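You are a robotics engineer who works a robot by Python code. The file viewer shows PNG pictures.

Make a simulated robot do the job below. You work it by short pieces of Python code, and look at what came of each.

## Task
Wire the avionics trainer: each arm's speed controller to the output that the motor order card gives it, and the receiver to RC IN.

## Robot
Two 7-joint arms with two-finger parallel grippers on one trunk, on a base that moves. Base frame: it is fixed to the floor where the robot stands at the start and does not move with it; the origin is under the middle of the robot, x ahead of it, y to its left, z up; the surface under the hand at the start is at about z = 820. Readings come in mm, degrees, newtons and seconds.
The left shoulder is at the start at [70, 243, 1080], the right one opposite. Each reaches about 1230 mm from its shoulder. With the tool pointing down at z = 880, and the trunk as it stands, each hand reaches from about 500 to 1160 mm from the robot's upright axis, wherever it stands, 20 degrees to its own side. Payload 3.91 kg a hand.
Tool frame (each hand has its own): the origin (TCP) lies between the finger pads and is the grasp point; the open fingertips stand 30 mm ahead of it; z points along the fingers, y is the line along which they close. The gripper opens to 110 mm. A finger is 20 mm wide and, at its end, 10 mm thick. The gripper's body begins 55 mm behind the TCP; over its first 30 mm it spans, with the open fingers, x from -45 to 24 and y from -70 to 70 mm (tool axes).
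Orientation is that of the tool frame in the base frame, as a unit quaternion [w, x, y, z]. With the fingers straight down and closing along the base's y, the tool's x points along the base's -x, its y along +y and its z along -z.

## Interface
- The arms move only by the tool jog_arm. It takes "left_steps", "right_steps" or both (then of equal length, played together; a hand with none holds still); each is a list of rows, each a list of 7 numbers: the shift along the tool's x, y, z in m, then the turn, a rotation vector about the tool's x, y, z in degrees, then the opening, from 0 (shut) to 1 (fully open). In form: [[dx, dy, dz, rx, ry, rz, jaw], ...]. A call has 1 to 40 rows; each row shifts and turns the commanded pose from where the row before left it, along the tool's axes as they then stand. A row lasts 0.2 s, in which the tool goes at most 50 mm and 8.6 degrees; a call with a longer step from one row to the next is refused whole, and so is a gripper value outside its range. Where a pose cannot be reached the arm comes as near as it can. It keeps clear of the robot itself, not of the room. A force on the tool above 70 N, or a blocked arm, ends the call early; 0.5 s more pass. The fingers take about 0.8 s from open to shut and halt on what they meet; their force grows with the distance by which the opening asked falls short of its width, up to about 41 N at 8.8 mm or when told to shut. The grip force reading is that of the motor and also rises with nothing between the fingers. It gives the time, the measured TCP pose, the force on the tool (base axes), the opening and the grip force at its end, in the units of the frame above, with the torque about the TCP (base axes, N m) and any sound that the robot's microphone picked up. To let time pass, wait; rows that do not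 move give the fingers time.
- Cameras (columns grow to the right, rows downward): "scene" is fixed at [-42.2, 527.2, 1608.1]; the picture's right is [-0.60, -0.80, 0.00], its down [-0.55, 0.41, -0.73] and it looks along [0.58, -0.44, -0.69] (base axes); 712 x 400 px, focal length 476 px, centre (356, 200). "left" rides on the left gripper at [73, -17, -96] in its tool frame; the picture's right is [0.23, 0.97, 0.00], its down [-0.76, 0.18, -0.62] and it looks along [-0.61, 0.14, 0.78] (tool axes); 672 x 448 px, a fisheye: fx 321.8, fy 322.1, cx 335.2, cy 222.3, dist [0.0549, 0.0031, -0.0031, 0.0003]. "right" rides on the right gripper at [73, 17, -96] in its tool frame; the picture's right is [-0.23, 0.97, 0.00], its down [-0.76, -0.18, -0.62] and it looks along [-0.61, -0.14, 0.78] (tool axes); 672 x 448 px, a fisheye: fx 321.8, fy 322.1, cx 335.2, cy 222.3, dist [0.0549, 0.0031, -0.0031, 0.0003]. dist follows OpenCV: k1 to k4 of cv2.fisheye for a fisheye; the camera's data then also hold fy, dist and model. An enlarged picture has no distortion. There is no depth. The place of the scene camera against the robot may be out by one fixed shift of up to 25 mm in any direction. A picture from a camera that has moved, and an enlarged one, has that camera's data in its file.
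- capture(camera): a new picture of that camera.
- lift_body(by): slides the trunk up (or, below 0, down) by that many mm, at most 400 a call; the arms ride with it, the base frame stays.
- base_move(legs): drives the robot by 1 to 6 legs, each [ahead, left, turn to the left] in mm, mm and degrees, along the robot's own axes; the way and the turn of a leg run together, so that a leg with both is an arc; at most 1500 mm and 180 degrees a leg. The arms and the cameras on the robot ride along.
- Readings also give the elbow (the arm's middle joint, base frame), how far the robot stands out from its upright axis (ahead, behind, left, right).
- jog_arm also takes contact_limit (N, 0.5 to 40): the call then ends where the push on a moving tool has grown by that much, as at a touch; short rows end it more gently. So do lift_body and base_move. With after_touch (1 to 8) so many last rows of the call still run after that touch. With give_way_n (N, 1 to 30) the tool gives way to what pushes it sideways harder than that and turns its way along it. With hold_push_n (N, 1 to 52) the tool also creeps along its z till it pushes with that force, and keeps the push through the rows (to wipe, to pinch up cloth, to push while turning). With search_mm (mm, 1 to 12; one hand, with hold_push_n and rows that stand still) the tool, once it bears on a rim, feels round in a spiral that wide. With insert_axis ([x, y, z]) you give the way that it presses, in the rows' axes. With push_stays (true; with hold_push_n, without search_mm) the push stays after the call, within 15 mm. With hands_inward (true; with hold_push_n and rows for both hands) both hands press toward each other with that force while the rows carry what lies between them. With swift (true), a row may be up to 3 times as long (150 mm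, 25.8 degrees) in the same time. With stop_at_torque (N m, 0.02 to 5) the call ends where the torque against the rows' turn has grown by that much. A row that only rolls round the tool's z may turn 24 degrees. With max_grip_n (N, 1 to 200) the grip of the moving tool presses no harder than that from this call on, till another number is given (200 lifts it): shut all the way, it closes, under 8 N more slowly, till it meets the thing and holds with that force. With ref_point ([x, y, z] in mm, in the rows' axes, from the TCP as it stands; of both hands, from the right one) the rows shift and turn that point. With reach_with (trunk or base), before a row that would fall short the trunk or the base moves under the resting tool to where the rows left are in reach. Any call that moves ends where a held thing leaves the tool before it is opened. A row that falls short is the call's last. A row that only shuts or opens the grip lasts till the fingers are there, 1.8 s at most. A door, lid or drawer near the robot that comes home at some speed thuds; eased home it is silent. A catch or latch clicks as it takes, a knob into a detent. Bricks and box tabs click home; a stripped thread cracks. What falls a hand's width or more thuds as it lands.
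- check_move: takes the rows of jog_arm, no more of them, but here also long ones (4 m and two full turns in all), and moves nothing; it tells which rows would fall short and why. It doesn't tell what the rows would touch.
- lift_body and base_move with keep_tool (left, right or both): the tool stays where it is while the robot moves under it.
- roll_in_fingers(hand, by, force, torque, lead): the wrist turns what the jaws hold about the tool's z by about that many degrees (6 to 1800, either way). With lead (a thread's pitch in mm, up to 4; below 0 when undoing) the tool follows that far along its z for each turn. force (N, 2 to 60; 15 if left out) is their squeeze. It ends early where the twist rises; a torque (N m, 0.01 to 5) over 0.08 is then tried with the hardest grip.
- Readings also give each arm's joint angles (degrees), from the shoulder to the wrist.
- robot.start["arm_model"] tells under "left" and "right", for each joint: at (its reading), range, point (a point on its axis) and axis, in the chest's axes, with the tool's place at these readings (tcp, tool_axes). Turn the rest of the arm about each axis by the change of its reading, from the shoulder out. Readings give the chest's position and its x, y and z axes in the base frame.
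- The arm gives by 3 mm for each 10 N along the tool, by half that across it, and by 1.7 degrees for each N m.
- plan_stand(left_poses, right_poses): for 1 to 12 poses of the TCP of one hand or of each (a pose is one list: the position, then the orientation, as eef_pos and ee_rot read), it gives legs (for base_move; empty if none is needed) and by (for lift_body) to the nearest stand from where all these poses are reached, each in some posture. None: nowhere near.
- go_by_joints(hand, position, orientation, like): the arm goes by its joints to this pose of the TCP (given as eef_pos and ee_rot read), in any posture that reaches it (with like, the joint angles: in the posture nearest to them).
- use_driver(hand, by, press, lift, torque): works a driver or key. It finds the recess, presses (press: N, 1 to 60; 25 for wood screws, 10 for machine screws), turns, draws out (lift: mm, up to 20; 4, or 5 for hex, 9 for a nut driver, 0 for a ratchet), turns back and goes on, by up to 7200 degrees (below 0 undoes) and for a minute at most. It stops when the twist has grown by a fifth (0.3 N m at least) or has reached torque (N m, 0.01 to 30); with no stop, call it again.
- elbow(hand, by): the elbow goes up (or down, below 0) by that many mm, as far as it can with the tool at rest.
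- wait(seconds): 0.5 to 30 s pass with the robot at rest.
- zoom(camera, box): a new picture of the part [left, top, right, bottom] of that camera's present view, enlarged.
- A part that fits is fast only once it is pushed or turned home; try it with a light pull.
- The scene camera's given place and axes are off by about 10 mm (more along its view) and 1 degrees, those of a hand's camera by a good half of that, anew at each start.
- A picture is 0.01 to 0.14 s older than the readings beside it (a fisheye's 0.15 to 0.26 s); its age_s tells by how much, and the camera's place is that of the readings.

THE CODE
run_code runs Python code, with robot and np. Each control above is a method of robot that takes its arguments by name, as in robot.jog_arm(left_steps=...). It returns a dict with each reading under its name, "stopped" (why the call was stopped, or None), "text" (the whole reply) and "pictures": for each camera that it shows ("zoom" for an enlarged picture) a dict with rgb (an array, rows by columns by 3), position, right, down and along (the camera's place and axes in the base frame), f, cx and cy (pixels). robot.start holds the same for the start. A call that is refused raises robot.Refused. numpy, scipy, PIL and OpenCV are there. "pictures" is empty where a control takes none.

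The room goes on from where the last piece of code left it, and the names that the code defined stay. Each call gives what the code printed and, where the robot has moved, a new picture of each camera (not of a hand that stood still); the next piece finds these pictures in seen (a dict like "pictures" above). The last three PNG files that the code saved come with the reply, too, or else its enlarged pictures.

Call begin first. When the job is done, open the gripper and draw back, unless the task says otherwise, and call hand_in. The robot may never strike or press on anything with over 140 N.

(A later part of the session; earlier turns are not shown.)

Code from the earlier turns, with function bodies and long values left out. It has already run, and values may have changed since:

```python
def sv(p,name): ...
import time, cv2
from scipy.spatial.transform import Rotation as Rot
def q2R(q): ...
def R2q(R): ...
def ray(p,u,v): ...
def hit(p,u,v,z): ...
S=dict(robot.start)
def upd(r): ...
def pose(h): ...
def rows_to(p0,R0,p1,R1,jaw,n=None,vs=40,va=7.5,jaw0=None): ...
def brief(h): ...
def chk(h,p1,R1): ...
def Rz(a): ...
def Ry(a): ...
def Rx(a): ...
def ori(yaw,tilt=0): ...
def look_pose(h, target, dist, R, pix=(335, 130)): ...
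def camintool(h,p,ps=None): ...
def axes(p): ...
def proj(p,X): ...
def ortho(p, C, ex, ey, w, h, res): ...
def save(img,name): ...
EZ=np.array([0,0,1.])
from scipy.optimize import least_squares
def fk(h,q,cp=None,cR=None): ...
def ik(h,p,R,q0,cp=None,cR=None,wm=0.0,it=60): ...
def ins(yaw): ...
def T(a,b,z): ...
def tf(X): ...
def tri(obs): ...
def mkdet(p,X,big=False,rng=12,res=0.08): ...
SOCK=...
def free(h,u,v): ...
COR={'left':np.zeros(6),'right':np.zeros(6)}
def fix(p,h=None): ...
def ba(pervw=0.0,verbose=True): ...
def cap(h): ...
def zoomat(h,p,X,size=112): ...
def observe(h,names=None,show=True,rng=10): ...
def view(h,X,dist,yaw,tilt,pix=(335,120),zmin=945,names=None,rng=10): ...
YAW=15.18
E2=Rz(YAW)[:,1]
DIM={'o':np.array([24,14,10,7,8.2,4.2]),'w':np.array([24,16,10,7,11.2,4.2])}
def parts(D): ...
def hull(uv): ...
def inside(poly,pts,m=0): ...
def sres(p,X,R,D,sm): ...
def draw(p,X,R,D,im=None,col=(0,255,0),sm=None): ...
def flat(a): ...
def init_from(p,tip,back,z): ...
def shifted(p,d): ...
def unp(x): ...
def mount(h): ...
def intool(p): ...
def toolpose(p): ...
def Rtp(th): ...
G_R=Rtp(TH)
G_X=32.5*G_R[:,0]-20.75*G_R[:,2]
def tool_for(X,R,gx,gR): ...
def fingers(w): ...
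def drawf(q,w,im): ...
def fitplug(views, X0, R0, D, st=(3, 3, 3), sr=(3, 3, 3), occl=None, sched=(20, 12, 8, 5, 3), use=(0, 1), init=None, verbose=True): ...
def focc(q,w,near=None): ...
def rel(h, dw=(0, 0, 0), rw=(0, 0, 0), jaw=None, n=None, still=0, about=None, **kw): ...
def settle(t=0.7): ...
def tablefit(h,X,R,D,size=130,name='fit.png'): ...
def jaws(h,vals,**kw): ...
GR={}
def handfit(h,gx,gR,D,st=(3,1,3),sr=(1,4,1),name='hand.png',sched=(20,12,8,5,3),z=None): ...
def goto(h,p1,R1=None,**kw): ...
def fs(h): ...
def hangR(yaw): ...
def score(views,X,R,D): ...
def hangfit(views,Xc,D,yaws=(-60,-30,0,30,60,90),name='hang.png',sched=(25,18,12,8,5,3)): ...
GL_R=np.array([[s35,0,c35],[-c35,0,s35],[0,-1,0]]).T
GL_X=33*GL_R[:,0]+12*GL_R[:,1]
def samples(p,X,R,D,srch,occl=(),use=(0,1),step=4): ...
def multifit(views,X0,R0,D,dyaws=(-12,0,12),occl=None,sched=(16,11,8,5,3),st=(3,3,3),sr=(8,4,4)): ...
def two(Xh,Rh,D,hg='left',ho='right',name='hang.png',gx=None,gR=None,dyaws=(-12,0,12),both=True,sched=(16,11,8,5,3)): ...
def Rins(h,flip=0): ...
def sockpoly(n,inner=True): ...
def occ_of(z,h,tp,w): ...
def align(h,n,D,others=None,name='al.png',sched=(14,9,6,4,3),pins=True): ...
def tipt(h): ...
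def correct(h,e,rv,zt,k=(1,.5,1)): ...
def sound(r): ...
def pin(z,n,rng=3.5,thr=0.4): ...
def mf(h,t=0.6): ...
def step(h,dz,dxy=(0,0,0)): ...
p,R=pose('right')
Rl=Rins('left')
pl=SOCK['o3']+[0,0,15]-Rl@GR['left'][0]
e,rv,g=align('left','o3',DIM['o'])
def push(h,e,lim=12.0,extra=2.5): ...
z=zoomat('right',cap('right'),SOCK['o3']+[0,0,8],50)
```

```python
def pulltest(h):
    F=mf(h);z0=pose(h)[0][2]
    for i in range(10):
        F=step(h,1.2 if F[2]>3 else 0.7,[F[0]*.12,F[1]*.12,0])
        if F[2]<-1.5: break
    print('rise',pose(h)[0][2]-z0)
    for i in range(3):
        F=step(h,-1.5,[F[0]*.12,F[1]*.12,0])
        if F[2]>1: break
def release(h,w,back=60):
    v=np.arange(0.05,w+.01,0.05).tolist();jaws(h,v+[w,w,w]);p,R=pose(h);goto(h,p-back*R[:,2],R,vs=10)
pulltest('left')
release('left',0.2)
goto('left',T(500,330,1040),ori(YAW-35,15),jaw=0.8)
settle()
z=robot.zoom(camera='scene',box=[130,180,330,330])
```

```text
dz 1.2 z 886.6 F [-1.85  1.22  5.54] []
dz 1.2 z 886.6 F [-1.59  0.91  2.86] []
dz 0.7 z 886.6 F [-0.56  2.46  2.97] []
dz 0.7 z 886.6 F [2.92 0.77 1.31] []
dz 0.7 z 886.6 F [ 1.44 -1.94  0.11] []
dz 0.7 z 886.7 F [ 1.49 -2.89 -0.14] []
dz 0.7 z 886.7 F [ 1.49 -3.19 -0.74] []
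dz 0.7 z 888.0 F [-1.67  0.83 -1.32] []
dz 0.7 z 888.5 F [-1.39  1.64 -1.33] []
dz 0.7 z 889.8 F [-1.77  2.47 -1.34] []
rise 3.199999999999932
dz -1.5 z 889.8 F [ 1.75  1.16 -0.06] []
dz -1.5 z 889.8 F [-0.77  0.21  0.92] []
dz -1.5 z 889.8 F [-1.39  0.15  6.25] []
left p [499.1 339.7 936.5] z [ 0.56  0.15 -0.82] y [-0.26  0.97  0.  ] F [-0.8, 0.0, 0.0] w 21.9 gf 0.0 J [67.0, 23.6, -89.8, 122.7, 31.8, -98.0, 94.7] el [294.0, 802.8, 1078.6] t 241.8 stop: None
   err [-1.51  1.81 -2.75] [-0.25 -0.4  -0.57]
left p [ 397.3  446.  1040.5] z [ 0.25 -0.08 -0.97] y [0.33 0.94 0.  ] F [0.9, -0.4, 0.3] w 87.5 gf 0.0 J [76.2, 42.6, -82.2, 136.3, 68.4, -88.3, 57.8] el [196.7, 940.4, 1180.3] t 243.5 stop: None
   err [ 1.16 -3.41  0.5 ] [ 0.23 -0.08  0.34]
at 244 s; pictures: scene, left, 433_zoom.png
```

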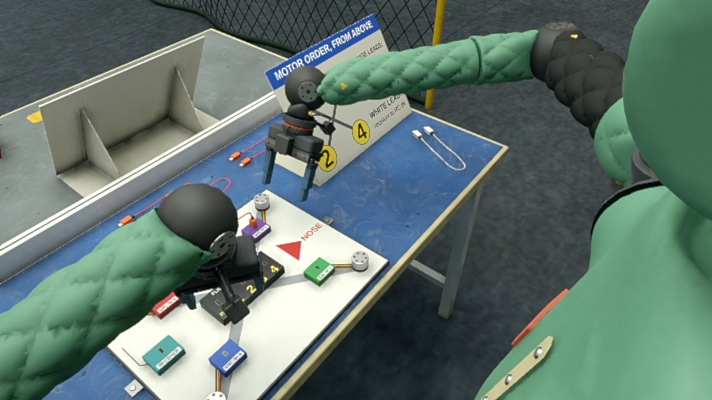

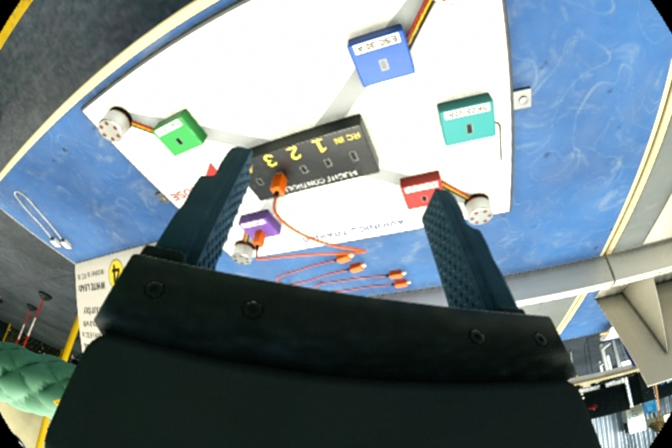

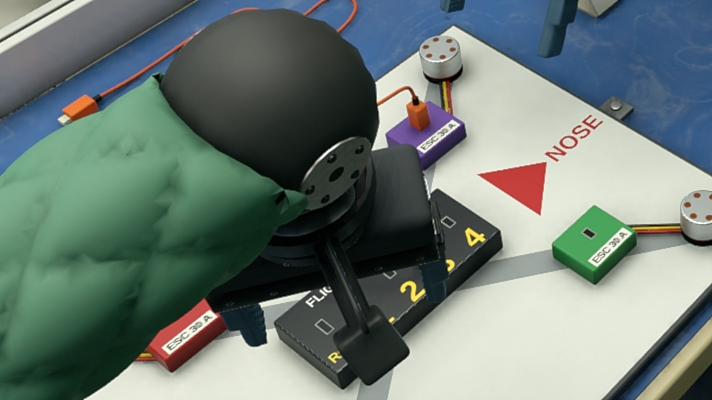

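```python
def seat(h,n,D,size=40,dz=1.0,p=None):
    p=p or cap(h);z=zoomat(h,p,SOCK[n]+[0,0,12],size)
    X,R,sm=fitplug([z],SOCK[n]+[0,0,dz],hangR(0),D,st=(3,.7,.7),sr=(.5,.5,.5),use=(0,),sched=(25,16,10,6,3))
    print(n,'front face - socket',tf(X-SOCK[n]))
    im=draw(z,X,R,D);cv2.polylines(im,[np.round(proj(z,sockpoly(n,False))*16).astype(np.int32)],True,(0,255,255),1,cv2.LINE_AA,4)
    return z['rgb'],im
a,a2=seat('right','o3',DIM['o'],64);b,b2=seat('right','P',DIM['o'],80)
save(np.hstack([a,b]),'s1.png');save(np.hstack([a2,b2]),'s2.png')
```

```text
fit dx [ 0.28  0.78 -0.71 -0.53 -0.05 -0.03] sd [0.28 0.11 0.57 0.35 0.48 0.2 ] n [112] med 0.26
o3 front face - socket [0.78 0.71 0.72]
fit dx [ 2.76  1.29 -0.01  0.04  0.08 -0.03] sd [0.29 0.08 0.34 0.31 0.42 0.16] n [146] med 0.23
P front face - socket [ 1.29  0.01 -1.76]
at 244 s; pictures: s1.png, s2.png
```

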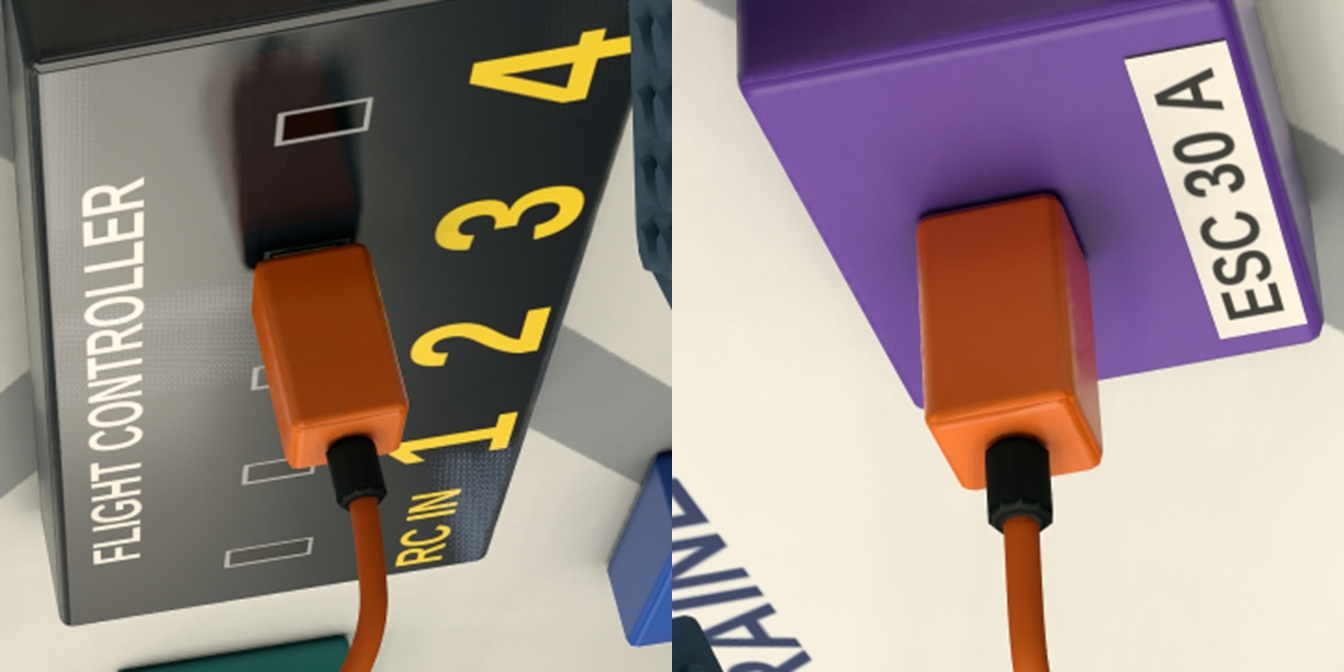

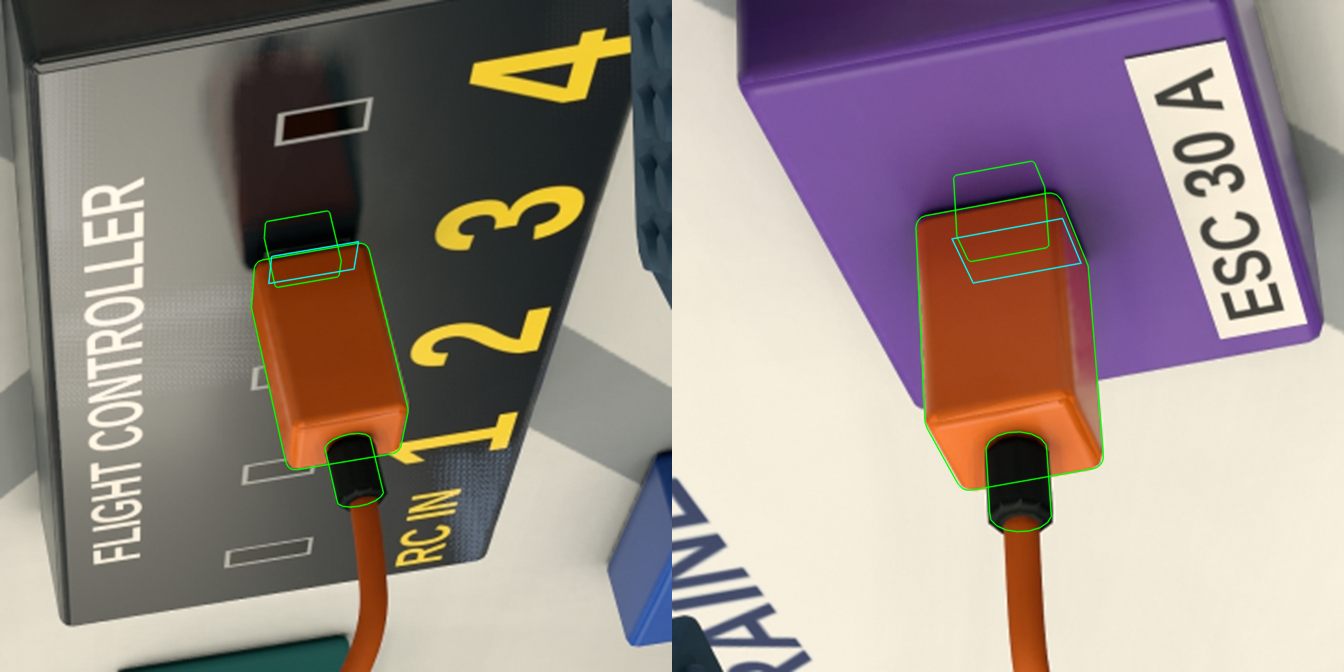

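```python
Rl=hangR(0)@GL_R.T;pl=SOCK['o3']+[0,0,2.5]-Rl@GL_X
goto('left',pl-70*Rl[:,2],Rl,jaw=0.32);goto('left',pl-12*Rl[:,2],Rl,vs=10);settle()
Xh,Rh,d,rv=two(SOCK['o3']+[0,0,2],hangR(0),DIM['o'],dyaws=(0,),both=False)
rel('left',d+[0,0,0.5],n=4);settle()
Xh,Rh,d,rv=two(Xh,hangR(0),DIM['o'],dyaws=(0,),both=False)
```

```text
left p [492.5 336.  945.1] z [ 0.55  0.15 -0.82] y [-0.26  0.97  0.  ] F [0.6, -0.2, -1.3] w 35.5 gf 0.1 J [67.5, 23.5, -90.0, 123.8, 32.4, -98.8, 95.7] el [296.8, 800.2, 1084.8] t 245.9 stop: None
   err [-1.29  0.51 -1.62] [ 0.09  0.04 -0.21]
left p [525.1 344.4 900.5] z [ 0.55  0.15 -0.82] y [-0.25  0.97  0.  ] F [0.7, 1.0, 0.1] w 35.5 gf 0.1 J [65.9, 23.7, -91.4, 118.3, 29.9, -93.2, 93.5] el [287.6, 802.4, 1070.5] t 247.4 stop: None
   err [-0.79  0.2   1.29] [ 0.05  0.04 -0.46]
inliers 137 of [160]
X [618.21 194.04 855.33] a [-0.03  0.   -1.  ] yaw -2.1 in tool [ 9.29  0.68 48.01] need [  8.35   3.58 -11.29] [-0.62  1.75 -2.27]
inliers 130 of [152]
X [617.78 193.8  855.45] a [-0.09 -0.01 -1.  ] yaw 6.3 in tool [ 9.95  1.43 34.3 ] need [2.32 1.3  0.15] [-1.92  4.82  6.17]
at 250 s; pictures: scene, left, hang.png
```

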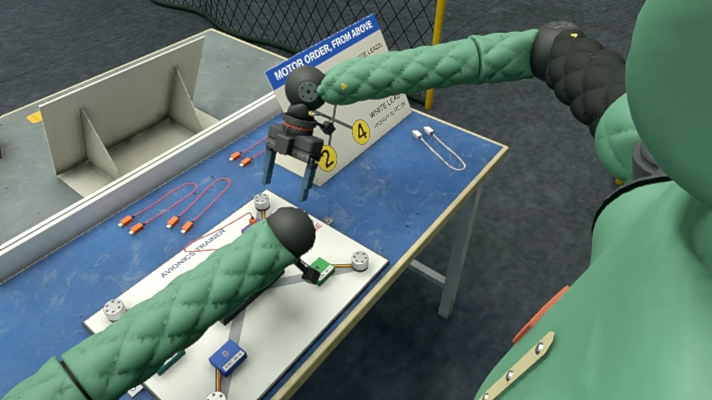

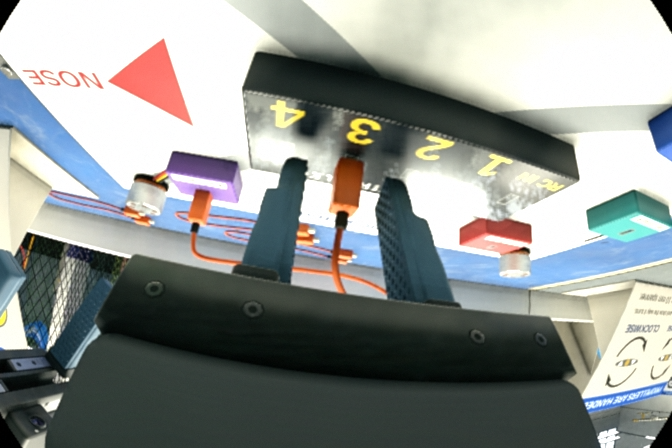

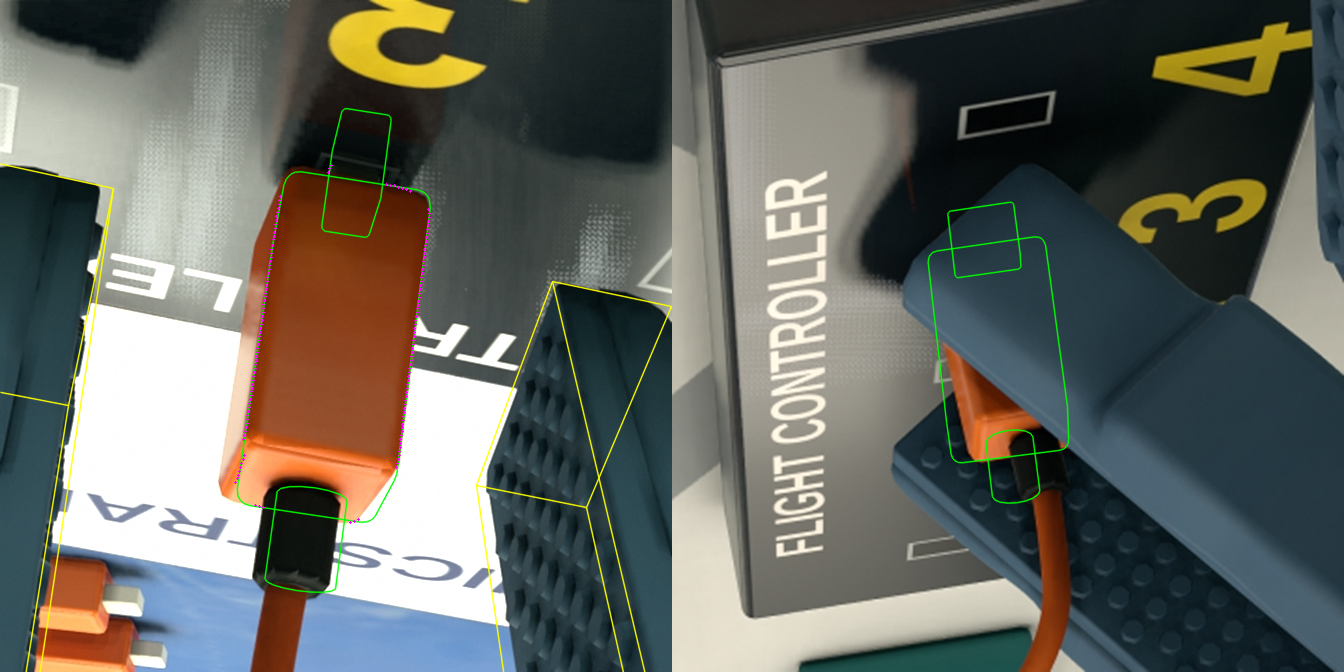

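```python
rel('left',0.7*E2,n=2);settle(0.5)
jaws('left',[0.2,0.1,0,0,0,0]);F=mf('left');brief('left');print(F)
pc=cap('right')
def track_init(ho,X):
    global TR
    pc=cap(ho);z=zoomat(ho,pc,X,50);u,v=proj(z,X).astype(int)
    TR=dict(ho=ho,pc=pc,X=X,tp=z['rgb'][v-45:v+45,u-45:u+45].copy(),uv=np.array([u-45,v-45]),dz=proj(z,X+EZ)-proj(z,X));save(TR['tp'],'tp.png')
def track():
    z=zoomat(TR['ho'],TR['pc'],TR['X'],50);m=cv2.matchTemplate(z['rgb'],TR['tp'],cv2.TM_CCOEFF_NORMED);_,sc,_,(j,i)=cv2.minMaxLoc(m)
    dj=0.5*(m[i,j-1]-m[i,j+1])/(m[i,j-1]-2*m[i,j]+m[i,j+1]);di=0.5*(m[i-1,j]-m[i+1,j])/(m[i-1,j]-2*m[i,j]+m[i+1,j])
    d=np.array([j+dj,i+di])-TR['uv'];return d@TR['dz']/(TR['dz']@TR['dz'])
track_init('right',SOCK['o3']+[0,0,26])
for i in range(14):
    F=step('left',-0.8,[F[0]*.06,F[1]*.06,0]);print('    seen dz %.2f'%track())
    if F[2]>15: break
```

```text
left p [534.7 347.9 890.2] z [ 0.55  0.15 -0.82] y [-0.26  0.96  0.  ] F [-1.4, 0.2, -0.2] w 10.9 gf 36.4 J [65.3, 23.7, -91.4, 116.7, 29.3, -92.2, 93.1] el [284.9, 802.6, 1066.6] t 253.3 stop: None
[-1.65  0.02  0.22]
dz -0.8 z 888.4 F [ 2.45 -0.46  1.52] []
    seen dz 0.19
dz -0.8 z 888.4 F [0.77 2.21 3.85] []
    seen dz 0.04
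dz -0.8 z 888.4 F [ 1.14 -0.9   5.78] []
    seen dz 0.03
dz -0.8 z 890.1 F [-0.47  0.23  6.72] []
    seen dz -0.73
dz -0.8 z 890.1 F [-0.85  0.59  6.51] []
    seen dz -0.76
dz -0.8 z 888.5 F [-0.95  0.84  7.16] []
    seen dz -1.34
dz -0.8 z 887.4 F [-0.87  0.78  7.79] []
    seen dz -2.10
dz -0.8 z 887.4 F [0.38 2.58 9.08] []
    seen dz -2.17
dz -0.8 z 887.4 F [ 1.92 -0.29 10.65] []
    seen dz -1.94
dz -0.8 z 887.4 F [ 1.77 -0.44 13.27] []
    seen dz -2.05
dz -0.8 z 887.4 F [-0.35  1.21 15.97] []
    seen dz -2.21
at 266 s; pictures: scene, left, tp.png
```

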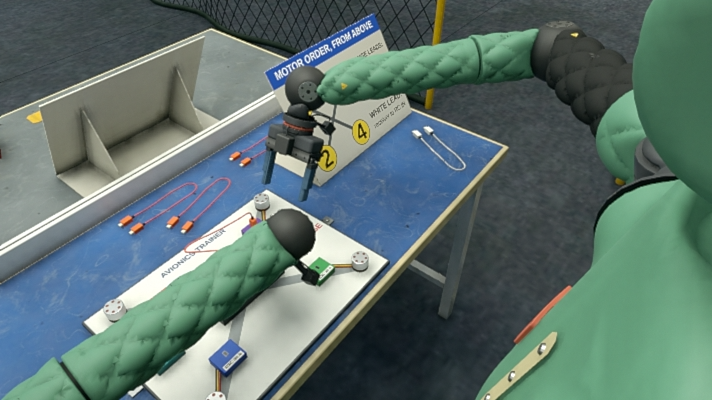

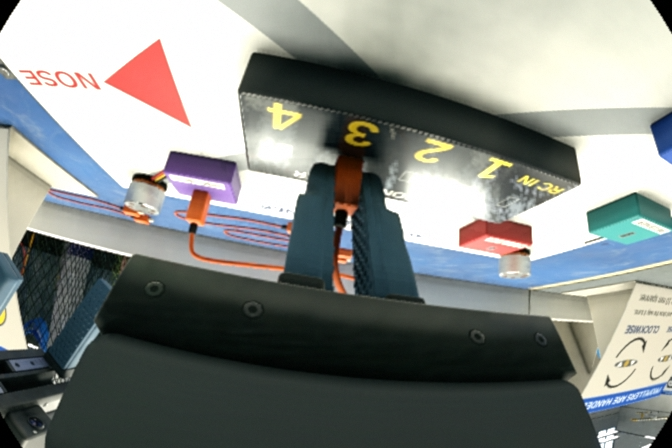

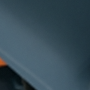

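```python
HEARD=[]
def upd(r):
    for k,v in r.items():
        if k not in('pictures',): S[k]=v
    for l in r.get('text','').split('\n'):
        if l.startswith('heard'): HEARD.append((r.get('time_s'),l));print('  >>',l)
    return r
for i in range(2):
    F=step('left',-0.8);print('    seen dz %.2f'%track())
for i in range(22):
    F=step('left',1.5 if F[2]>5 else 0.6);dz=track();print('    seen dz %.2f'%dz)
    if F[2]<-3 or dz>-1.4: break
```

```text
dz -0.8 z 887.4 F [-1.44  1.31 15.9 ] []
    seen dz -2.25
dz -0.8 z 887.3 F [ 1.64  0.68 20.72] []
    seen dz -2.07
dz 1.5 z 887.3 F [-1.13  1.32 15.72] []
    seen dz -2.50
dz 1.5 z 887.4 F [-2.65 -0.01 12.9 ] []
    seen dz -2.43
dz 1.5 z 887.4 F [-1.17  1.09  8.35] []
    seen dz -2.47
dz 1.5 z 887.4 F [-1.26  0.42  5.79] []
    seen dz -2.36
dz 1.5 z 887.4 F [ 1.55 -0.86  3.55] []
    seen dz -2.18
dz 0.6 z 887.4 F [-1.1  -1.16  0.1 ] []
    seen dz -2.24
dz 0.6 z 887.5 F [ 0.65 -2.61 -0.17] []
    seen dz -2.05
dz 0.6 z 887.5 F [-1.62 -1.17 -0.35] []
    seen dz -2.18
dz 0.6 z 887.6 F [-1.74 -3.66  0.05] []
    seen dz -1.96
dz 0.6 z 887.6 F [-2.59 -1.31 -0.36] []
    seen dz -2.08
dz 0.6 z 887.9 F [-2.77 -1.27 -1.47] []
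    seen dz -1.77
dz 0.6 z 887.7 F [-3.67 -2.29 -1.48] []
    seen dz -1.31
at 283 s; pictures: scene, 531_zoom.png, 534_zoom.png, 537_zoom.png
```

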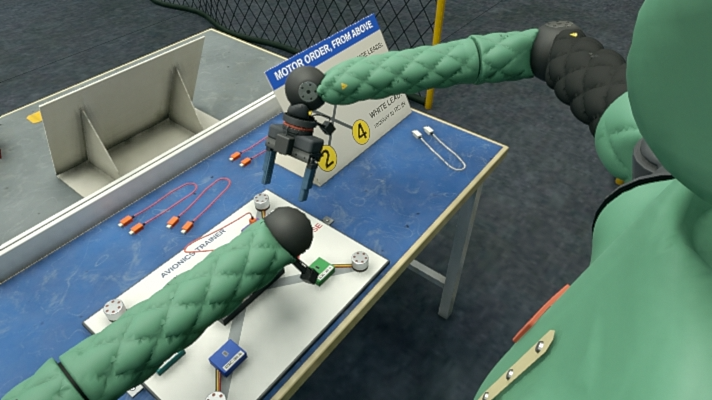

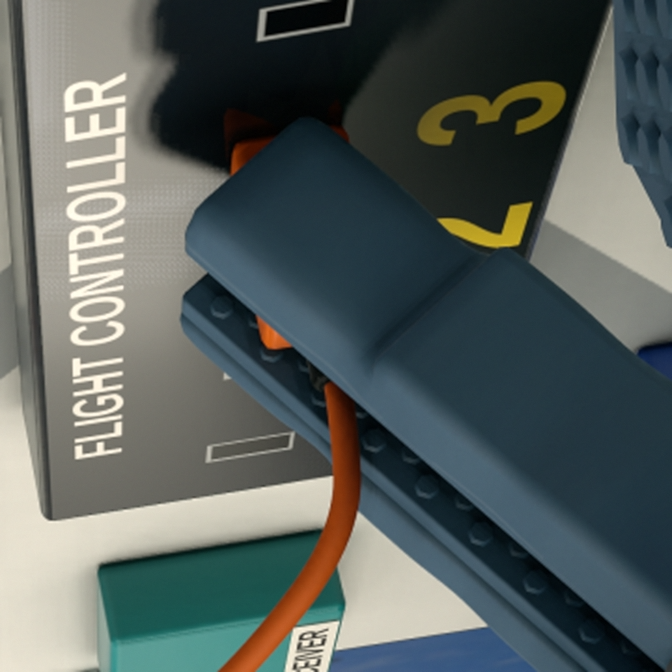

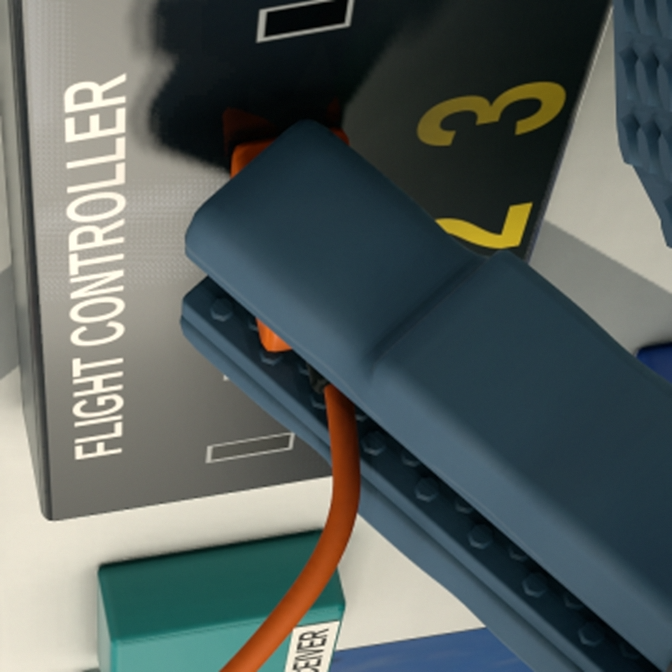

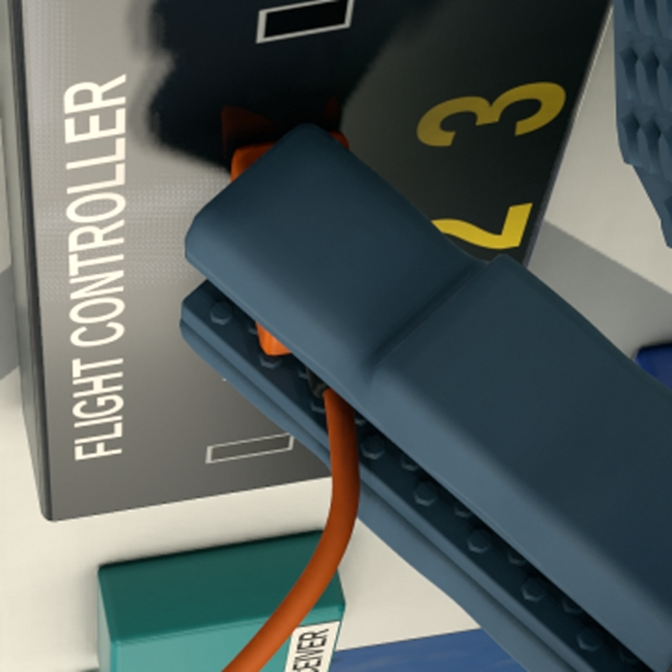

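```python
def step(h,dz,dxy=(0,0,0)):
    r=rel(h,np.array([0,0,dz])+np.array(dxy),n=2);F=mf(h,0.5);print('dz',dz,'z',pose(h)[0][2],'F',F,end=' ');return F
F=mf('left')
for i in range(8):
    F=step('left',0.8,[F[0]*.05,F[1]*.05,0]);dz=track();print('seen %.2f'%dz)
    if dz>2.0: break
print('--in')
for i in range(24):
    F=step('left',-0.8 if F[2]<11 else -1.5,[F[0]*.04,F[1]*.04,0]);dz=track();print('seen %.2f'%dz)
    if F[2]>24: break
save(zoomat('right',TR['pc'],SOCK['o3']+[0,0,5],40)['rgb'],'tp.png')
```

```text
dz 0.8 z 887.8 F [-2.48 -1.24 -2.  ] seen -0.20
dz 0.8 z 888.6 F [-0.42 -2.84 -1.92] seen 0.33
dz 0.8 z 889.1 F [-0.08 -3.1  -1.43] seen 0.89
  >> heard: pop
dz 0.8 z 893.3 F [ 0.14 -2.48  0.63] seen 5.24
--in
dz -0.8 z 892.3 F [ 0.26 -0.59  1.61] seen 4.10
dz -0.8 z 892.7 F [ 1.   -1.23  3.4 ] seen 3.90
dz -0.8 z 892.5 F [-0.41 -0.21  4.19] seen 3.48
dz -0.8 z 892.3 F [-2.36  2.28  6.9 ] seen 3.03
dz -0.8 z 892.2 F [-0.87  0.47  6.64] seen 3.06
dz -0.8 z 891.6 F [-1.76  0.76  7.02] seen 2.21
dz -0.8 z 890.5 F [-1.16  0.82  7.77] seen 1.71
dz -0.8 z 890.3 F [-0.81  0.57  8.32] seen 1.44
dz -0.8 z 889.0 F [-1.52  0.71  6.81] seen -0.32
dz -0.8 z 889.0 F [-1.11  0.68  6.71] seen -0.32
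  >> heard: snap
dz -0.8 z 887.4 F [-0.94  0.6   7.07] seen -0.82
dz -0.8 z 887.8 F [ 0.6  -0.73  6.29] seen -1.74
dz -0.8 z 887.4 F [-0.91  0.17  8.33] seen -2.28
dz -0.8 z 887.4 F [ 2.78  0.88 11.27] seen -2.21
dz -1.5 z 887.4 F [ 1.3  -0.14 13.48] seen -2.26
dz -1.5 z 887.3 F [ 1.38 -0.68 16.54] seen -2.17
dz -1.5 z 887.3 F [ 1.8   0.62 20.96] seen -2.23
dz -1.5 z 887.3 F [ 1.65  0.72 23.77] seen -2.22
dz -1.5 z 887.2 F [ 1.45  1.09 28.73] seen -2.35
at 309 s; pictures: scene, tp.png
```

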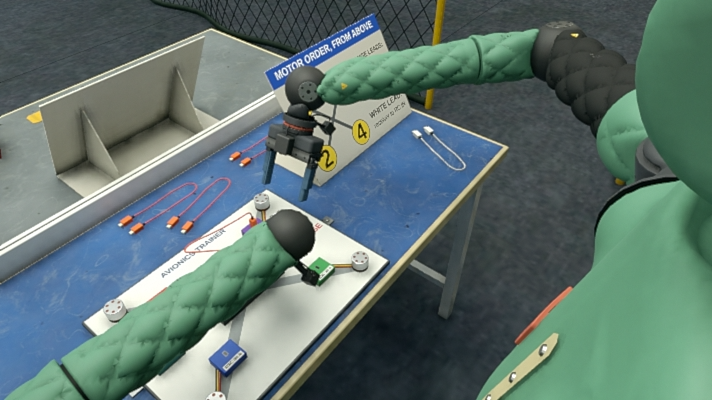

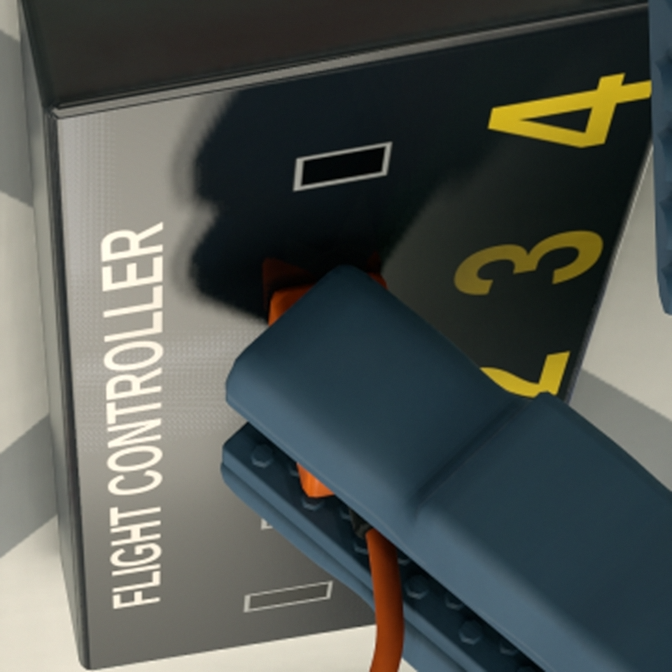

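```python
def unload(h,to=4):
    F=mf(h,0.5)
    for i in range(10):
        if F[2]<to+1.5: break
        F=step(h,float(np.clip((F[2]-to)*0.3,0.6,3)),[F[0]*.06,F[1]*.06,0]);print()
unload('left')
release('left',0.2)
goto('left',T(480,450,1080),ori(YAW-50,15),jaw=0.8)
settle()
a,a2=seat('right','o3',DIM['o'],64);b,b2=seat('right','P',DIM['o'],80)
save(np.hstack([a,b]),'s1.png')
```

```text
dz 3.0 z 887.3 F [-2.49  0.23 20.7 ] 
dz 3.0 z 887.3 F [-1.03  0.94 13.16] 
dz 2.7479999999999998 z 887.4 F [-1.34  0.2   5.64] 
dz 0.6 z 887.4 F [ 1.23 -0.95  3.46] 
left p [502.4 339.5 934.6] z [ 0.55  0.15 -0.82] y [-0.26  0.97 -0.  ] F [-0.3, -0.3, 0.9] w 21.7 gf 0.1 J [67.1, 23.8, -90.2, 122.4, 31.9, -97.2, 95.1] el [292.6, 803.7, 1082.3] t 317.3 stop: None
   err [-0.86 -0.41  0.45] [ 0.23 -0.08  0.06]
left p [ 344.5  561.2 1078.5] z [ 0.21 -0.15 -0.97] y [ 0.57  0.82 -0.  ] F [-0.8, 0.9, 0.1] w 88.0 gf 0.1 J [80.8, 61.6, -81.9, 141.3, 79.5, -80.0, 30.1] el [47.4, 1023.4, 1238.5] t 319.5 stop: None
   err [-0.92  1.21 -1.5 ] [-0.19  0.12 -0.07]
fit dx [ 2.68  0.82 -0.52 -0.68 -0.11 -0.29] sd [0.28 0.1  0.55 0.34 0.48 0.19] n [112] med 0.26
o3 front face - socket [ 0.82  0.52 -1.68]
fit dx [ 2.93  1.26  0.08  0.17 -0.   -0.13] sd [0.3  0.09 0.35 0.31 0.43 0.16] n [148] med 0.23
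P front face - socket [ 1.26 -0.08 -1.93]
at 320 s; pictures: scene, left, s1.png
```

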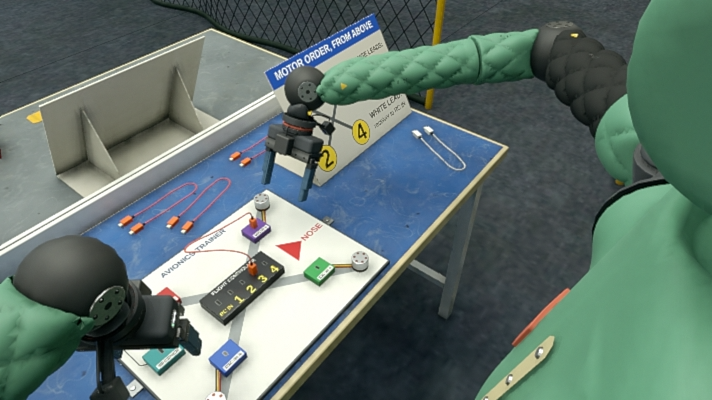

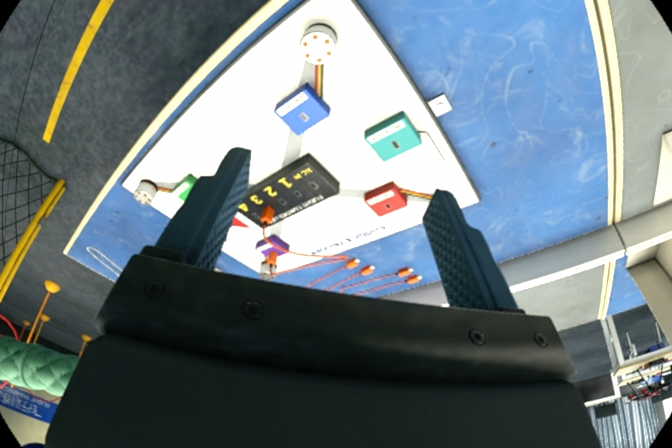

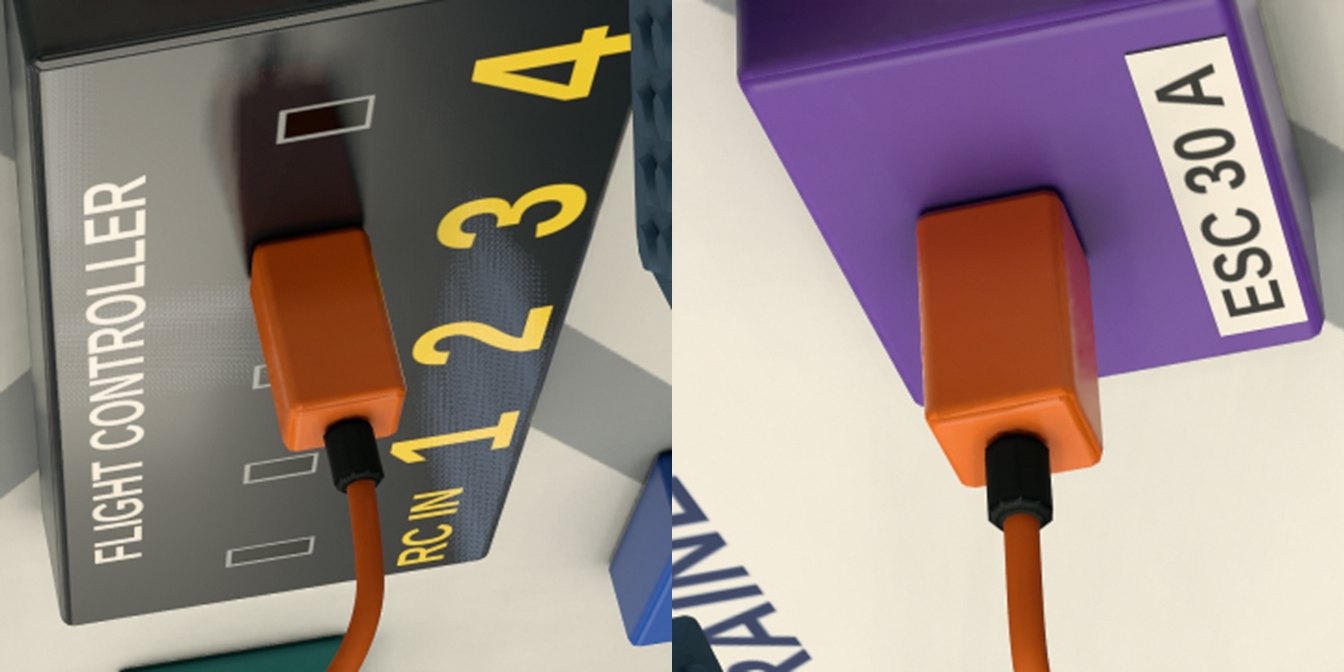

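```python
COR['scene']=np.zeros(6)
ps=cap('scene');obs=[]
for n,(u,v) in dict(G=(321,267),B=(228,353),R=(163,300),rx=(163,354),o4=(263,269),rc=(218,302)).items():
    X=hit(ps,u,v,SOCK[n][2]);z=zoomat('scene',ps,X,50);Xd,sc,im=mkdet(z,X,n in('rc','rx'),10);print(n,tf(Xd-SOCK[n]),sc)
    if sc>.7: d=Xd-z['position'];obs.append((n,axes(z).T@(d/np.linalg.norm(d))))
def f(c):
    A=axes(ps);pos=ps['position']+A@c[:3];A2=A@Rot.from_rotvec(np.radians(c[3:])).as_matrix();o=[]
    for n,cc in obs: w=SOCK[n]-pos;r=A2@cc;o+=list((w-r*(r@w))/.15)
    return np.r_[o,c[:3]/15,c[3:]/1]
s=least_squares(f,np.zeros(6));COR['scene']=s.x;print(s.x,abs(s.fun[:-6]).max()*.15)
ps=cap('scene');pl_=fs('left')
print(tf(tri([(ps,185,248),(pl_,351,257)])[0]),tri([(ps,185,248),(pl_,351,257)])[1])
prr=cap('right');save(prr['rgb'],'r.png')
```

```text
G [  4.22 -16.32   0.  ] 0.9584123492240906
B [  5.37 -16.25   0.  ] 0.9725309610366821
R [  0.81 -17.85   0.  ] 0.14726002514362335
rx [  5.75 -16.23   0.  ] 0.7858455181121826
o4 [  4.65 -10.66   0.  ] 0.4683857858181
rc [  5.24 -16.49   0.  ] 0.9679810404777527
[ -6.2   14.3  -10.3    0.22  -0.05  -0.14] 0.03883373414896596
[753.31 250.06 882.13] [2.165969834781454, 2.1659698347814302]
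at 320 s; pictures: r.png
```

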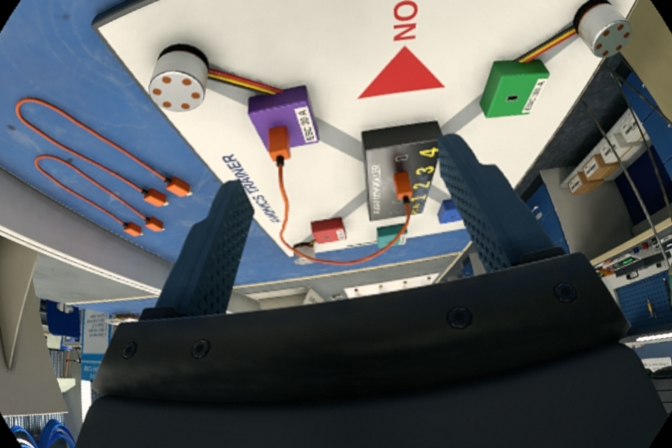

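```python
zs=zoomat('scene',ps,T(690,200,900),110);save(zs['rgb'],'zs.png')
def omask(p):
    g=p['rgb'].astype(float);return (g[...,0]>1.7*g[...,1])&(g[...,0]>2.0*g[...,2])&(g[...,0]>90)
m=omask(zs);vv,uu=np.nonzero(m)
for u,v in [(281,175),(287,205),(282,235),(290,250),(310,259),(335,263),(365,260),(390,246),(407,222)]:
    d=ray(prr,u,v);s=np.arange(120,500,.5);Xs=prr['position']+s[:,None]*d;uv=np.round(proj(zs,Xs)).astype(int)
    ok=(uv[:,0]>=0)&(uv[:,0]<m.shape[1])&(uv[:,1]>=0)&(uv[:,1]<m.shape[0]);hitm=np.zeros(len(s),bool);hitm[ok]=m[uv[ok,1],uv[ok,0]]
    idx=np.nonzero(hitm)[0];grp=np.split(idx,np.nonzero(np.diff(idx)>2)[0]+1)
    print((u,v),[np.round(tf(Xs[g].mean(0))) for g in grp if len(g)])
```

```text
(281, 175) [array([703.,  67., 912.]), array([713., 105., 887.]), array([734., 189., 833.])]
(287, 205) [array([706.,  89., 920.]), array([717., 135., 896.]), array([736., 216., 853.]), array([760., 316., 801.])]
(282, 235) [array([743., 215., 886.]), array([753., 251., 872.])]
(290, 250) []
(310, 259) [array([719., 225., 913.]), array([725., 262., 901.])]
(335, 263) [array([683., 106., 954.]), array([691., 189., 931.]), array([697., 253., 913.])]
(365, 260) [array([665., 139., 946.]), array([665., 232., 921.]), array([664., 335., 892.])]
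(390, 246) [array([648., 118., 946.]), array([645., 150., 936.]), array([639., 211., 917.])]
(407, 222) [array([621., 195., 902.])]
at 320 s; pictures: zs.png
```

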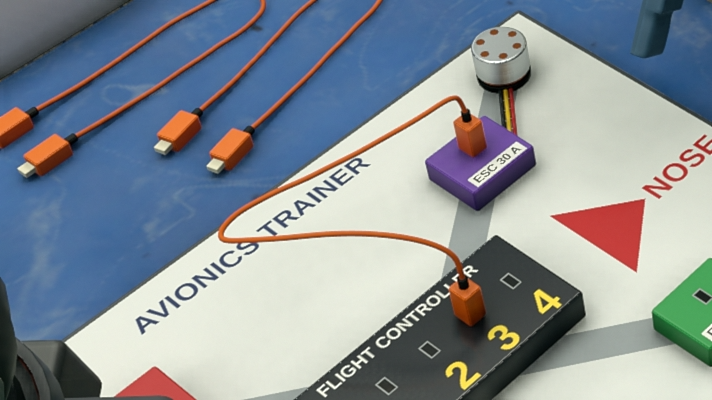

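```python
goto('left',T(480,520,1100),ori(YAW-50,15))
goto('right',T(680,130,1080),ori(YAW+100,15),jaw=0.3)
goto('right',T(740,170,1080),ori(YAW-170,0))
goto('right',T(860,220,1040),ori(YAW-90,-25))
L2=T(935,265,825.75)
R=ori(YAW-90,-40);p=look_pose('right',L2,240,R,(340,110));print(tf(p))
goto('right',p,R);settle()
pc=cap('right');z=zoomat('right',pc,L2,130)
```

```text
left p [ 327.9  627.8 1098. ] z [ 0.21 -0.15 -0.97] y [ 0.57  0.82 -0.01] F [0.9, 0.0, -0.4] w 88.0 gf 0.1 J [83.1, 70.9, -80.9, 141.2, 85.2, -79.0, 20.9] el [-39.4, 1042.2, 1254.5] t 321.2 stop: None
   err [ 0.81  0.25 -2.  ] [-0.4   0.19 -0.1 ]
right p [ 619.8  301.5 1078.1] z [-0.11  0.23 -0.97] y [-0.9  -0.43 -0.  ] F [-0.2, 0.6, 0.0] w 33.3 gf 0.0 J [82.5, 47.3, -81.7, 110.3, -85.3, 82.4, 141.4] el [483.5, -223.6, 1232.2] t 323.1 stop: None
   err [-2.43 -2.02 -1.9 ] [-0.18 -0.35  0.32]
right p [ 670.3  357.5 1081.6] z [-0.  0. -1.] y [ 0.43 -0.9  -0.  ] F [0.2, 0.4, -0.5] w 33.3 gf 0.1 J [86.4, 36.5, -85.6, 100.5, -92.6, 92.5, 53.4] el [524.5, -130.8, 1255.1] t 326.3 stop: None
   err [ 0.64 -0.34  1.6 ] [0.06 0.25 0.  ]
right p [ 770.4  437.9 1038.7] z [-0.1   0.41 -0.91] y [0.97 0.26 0.01] F [-0.4, 0.6, -0.6] w 33.3 gf 0.1 J [77.9, 30.7, -77.7, 81.7, -85.1, 74.9, -42.5] el [531.7, -75.7, 1192.4] t 329.2 stop: None
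   err [-1.99  0.38 -1.3 ] [ 0.1  -0.3  -0.26]
[932.36 183.22 928.32]
right p [853.1 421.5 930.8] z [-0.17  0.62 -0.76] y [0.97 0.26 0.  ] F [-1.3, 0.6, -0.3] w 33.3 gf 0.0 J [68.1, 26.7, -70.8, 63.0, -75.8, 68.2, -64.8] el [515.1, -49.1, 1108.8] t 331.2 stop: None
   err [1.25 0.53 2.48] [ 0.13 -0.04 -0.07]
at 332 s; pictures: scene, right, left, 653_zoom.png
```

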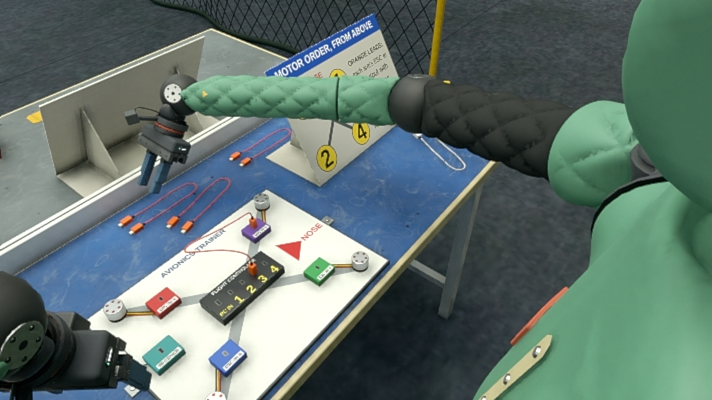

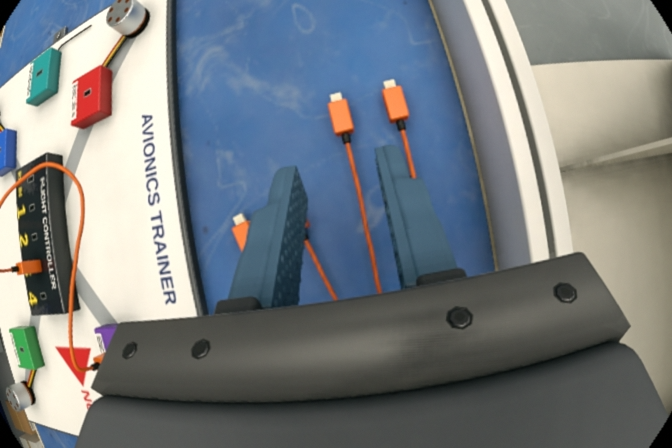

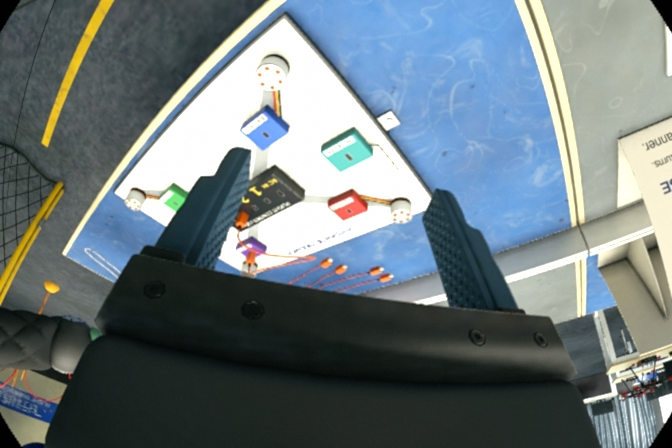

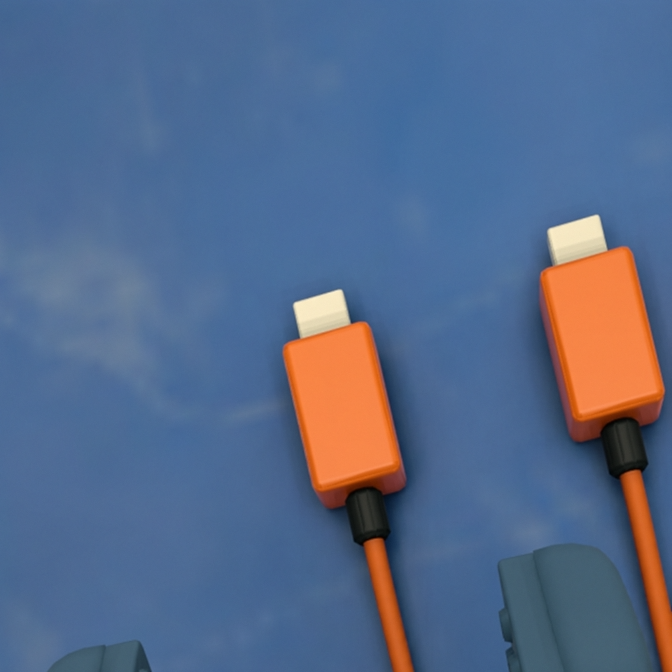

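```python
print('rail base',tf(hit(pc,463,110,820)),tf(hit(pc,490,240,820)))
X0,a0=init_from(z,(318,296),(374,542),827);X0[2]=825.75
X,R_,sm=fitplug([z],X0,Rz(a0),DIM['o'],st=(4,4,1),sr=(.5,.5,5));print(tf(X),a0-YAW)
def pick(X,Rp,D,h='right'):
    p,R=tool_for(X,Rp,G_X,G_R)
    goto(h,p+[0,0,40],R,jaw=0.3 if D[1]<15 else 0.33,vs=15,va=4);settle()
    Xf,Rf,d,rv=tablefit(h,X,Rp,D)
    rel(h,d+[0,0,9],rv);settle()
    Xf,Rf,d,rv=tablefit(h,Xf,Rf,D)
    return Xf,Rf,d,rv
def pick2(Xf,Rf,d,rv,D,h='right'):
    r=rel(h,d+[0,0,0.0],rv,n=9,contact_limit=3.0);print(r['stopped']);settle(.6)
    Xf,Rf,d,rv=tablefit(h,Xf,Rf,D)
    if np.linalg.norm(d)>0.9:
        r=rel(h,d,n=3,contact_limit=3.0);print(r['stopped']);settle(.6);Xf,Rf,d,rv=tablefit(h,Xf,Rf,D)
    assert np.linalg.norm(d)<2
    jaws(h,[0.24,0.19,0.12,0,0,0,0]);brief(h)
    rel(h,[0,0,25]);settle();brief(h)
    GR[h]=handfit(h,G_X,G_R,D)
st=pick(X,R_,DIM['o'])
```

```text
rail base [1024.42  247.42  820.  ] [1023.81  150.9   820.  ]
fit dx [-0.06  0.14  0.06 -0.1   0.06  0.05] sd [0.24 0.06 0.59 0.35 0.46 0.2 ] n [113] med 0.12
[934.74 268.88 825.81] 92.13394427966469
right p [840.9 473.7 884.1] z [-0.25  0.78 -0.58] y [0.95 0.3  0.  ] F [0.7, -0.3, 0.2] w 33.3 gf 0.0 J [61.7, 20.7, -63.9, 54.9, -67.1, 66.4, -77.7] el [498.3, 0.9, 1050.8] t 333.5 stop: None
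   err [-0.48  0.45 -2.49] [-0.23 -0.11  0.25]
fit dx [-0.21 -0.34  1.77 -0.2   0.09  0.16] sd [0.14 0.05 0.37 0.31 0.44 0.14] n [152] med 0.16
plug [935.09 268.68 827.58] move needed [ -1.57  -0.33 -36.77] [ 0.27 -0.13 -0.18]
fit dx [ 0.93 -0.13 -1.91 -0.31  0.26 -0.14] sd [0.12 0.04 0.26 0.28 0.4  0.12] n [176] med 0.23
plug [935.19 269.61 825.67] move needed [ -0.24   0.84 -10.03] [-0.11 -0.26 -0.23]
at 336 s; pictures: scene, right, fit.png
```

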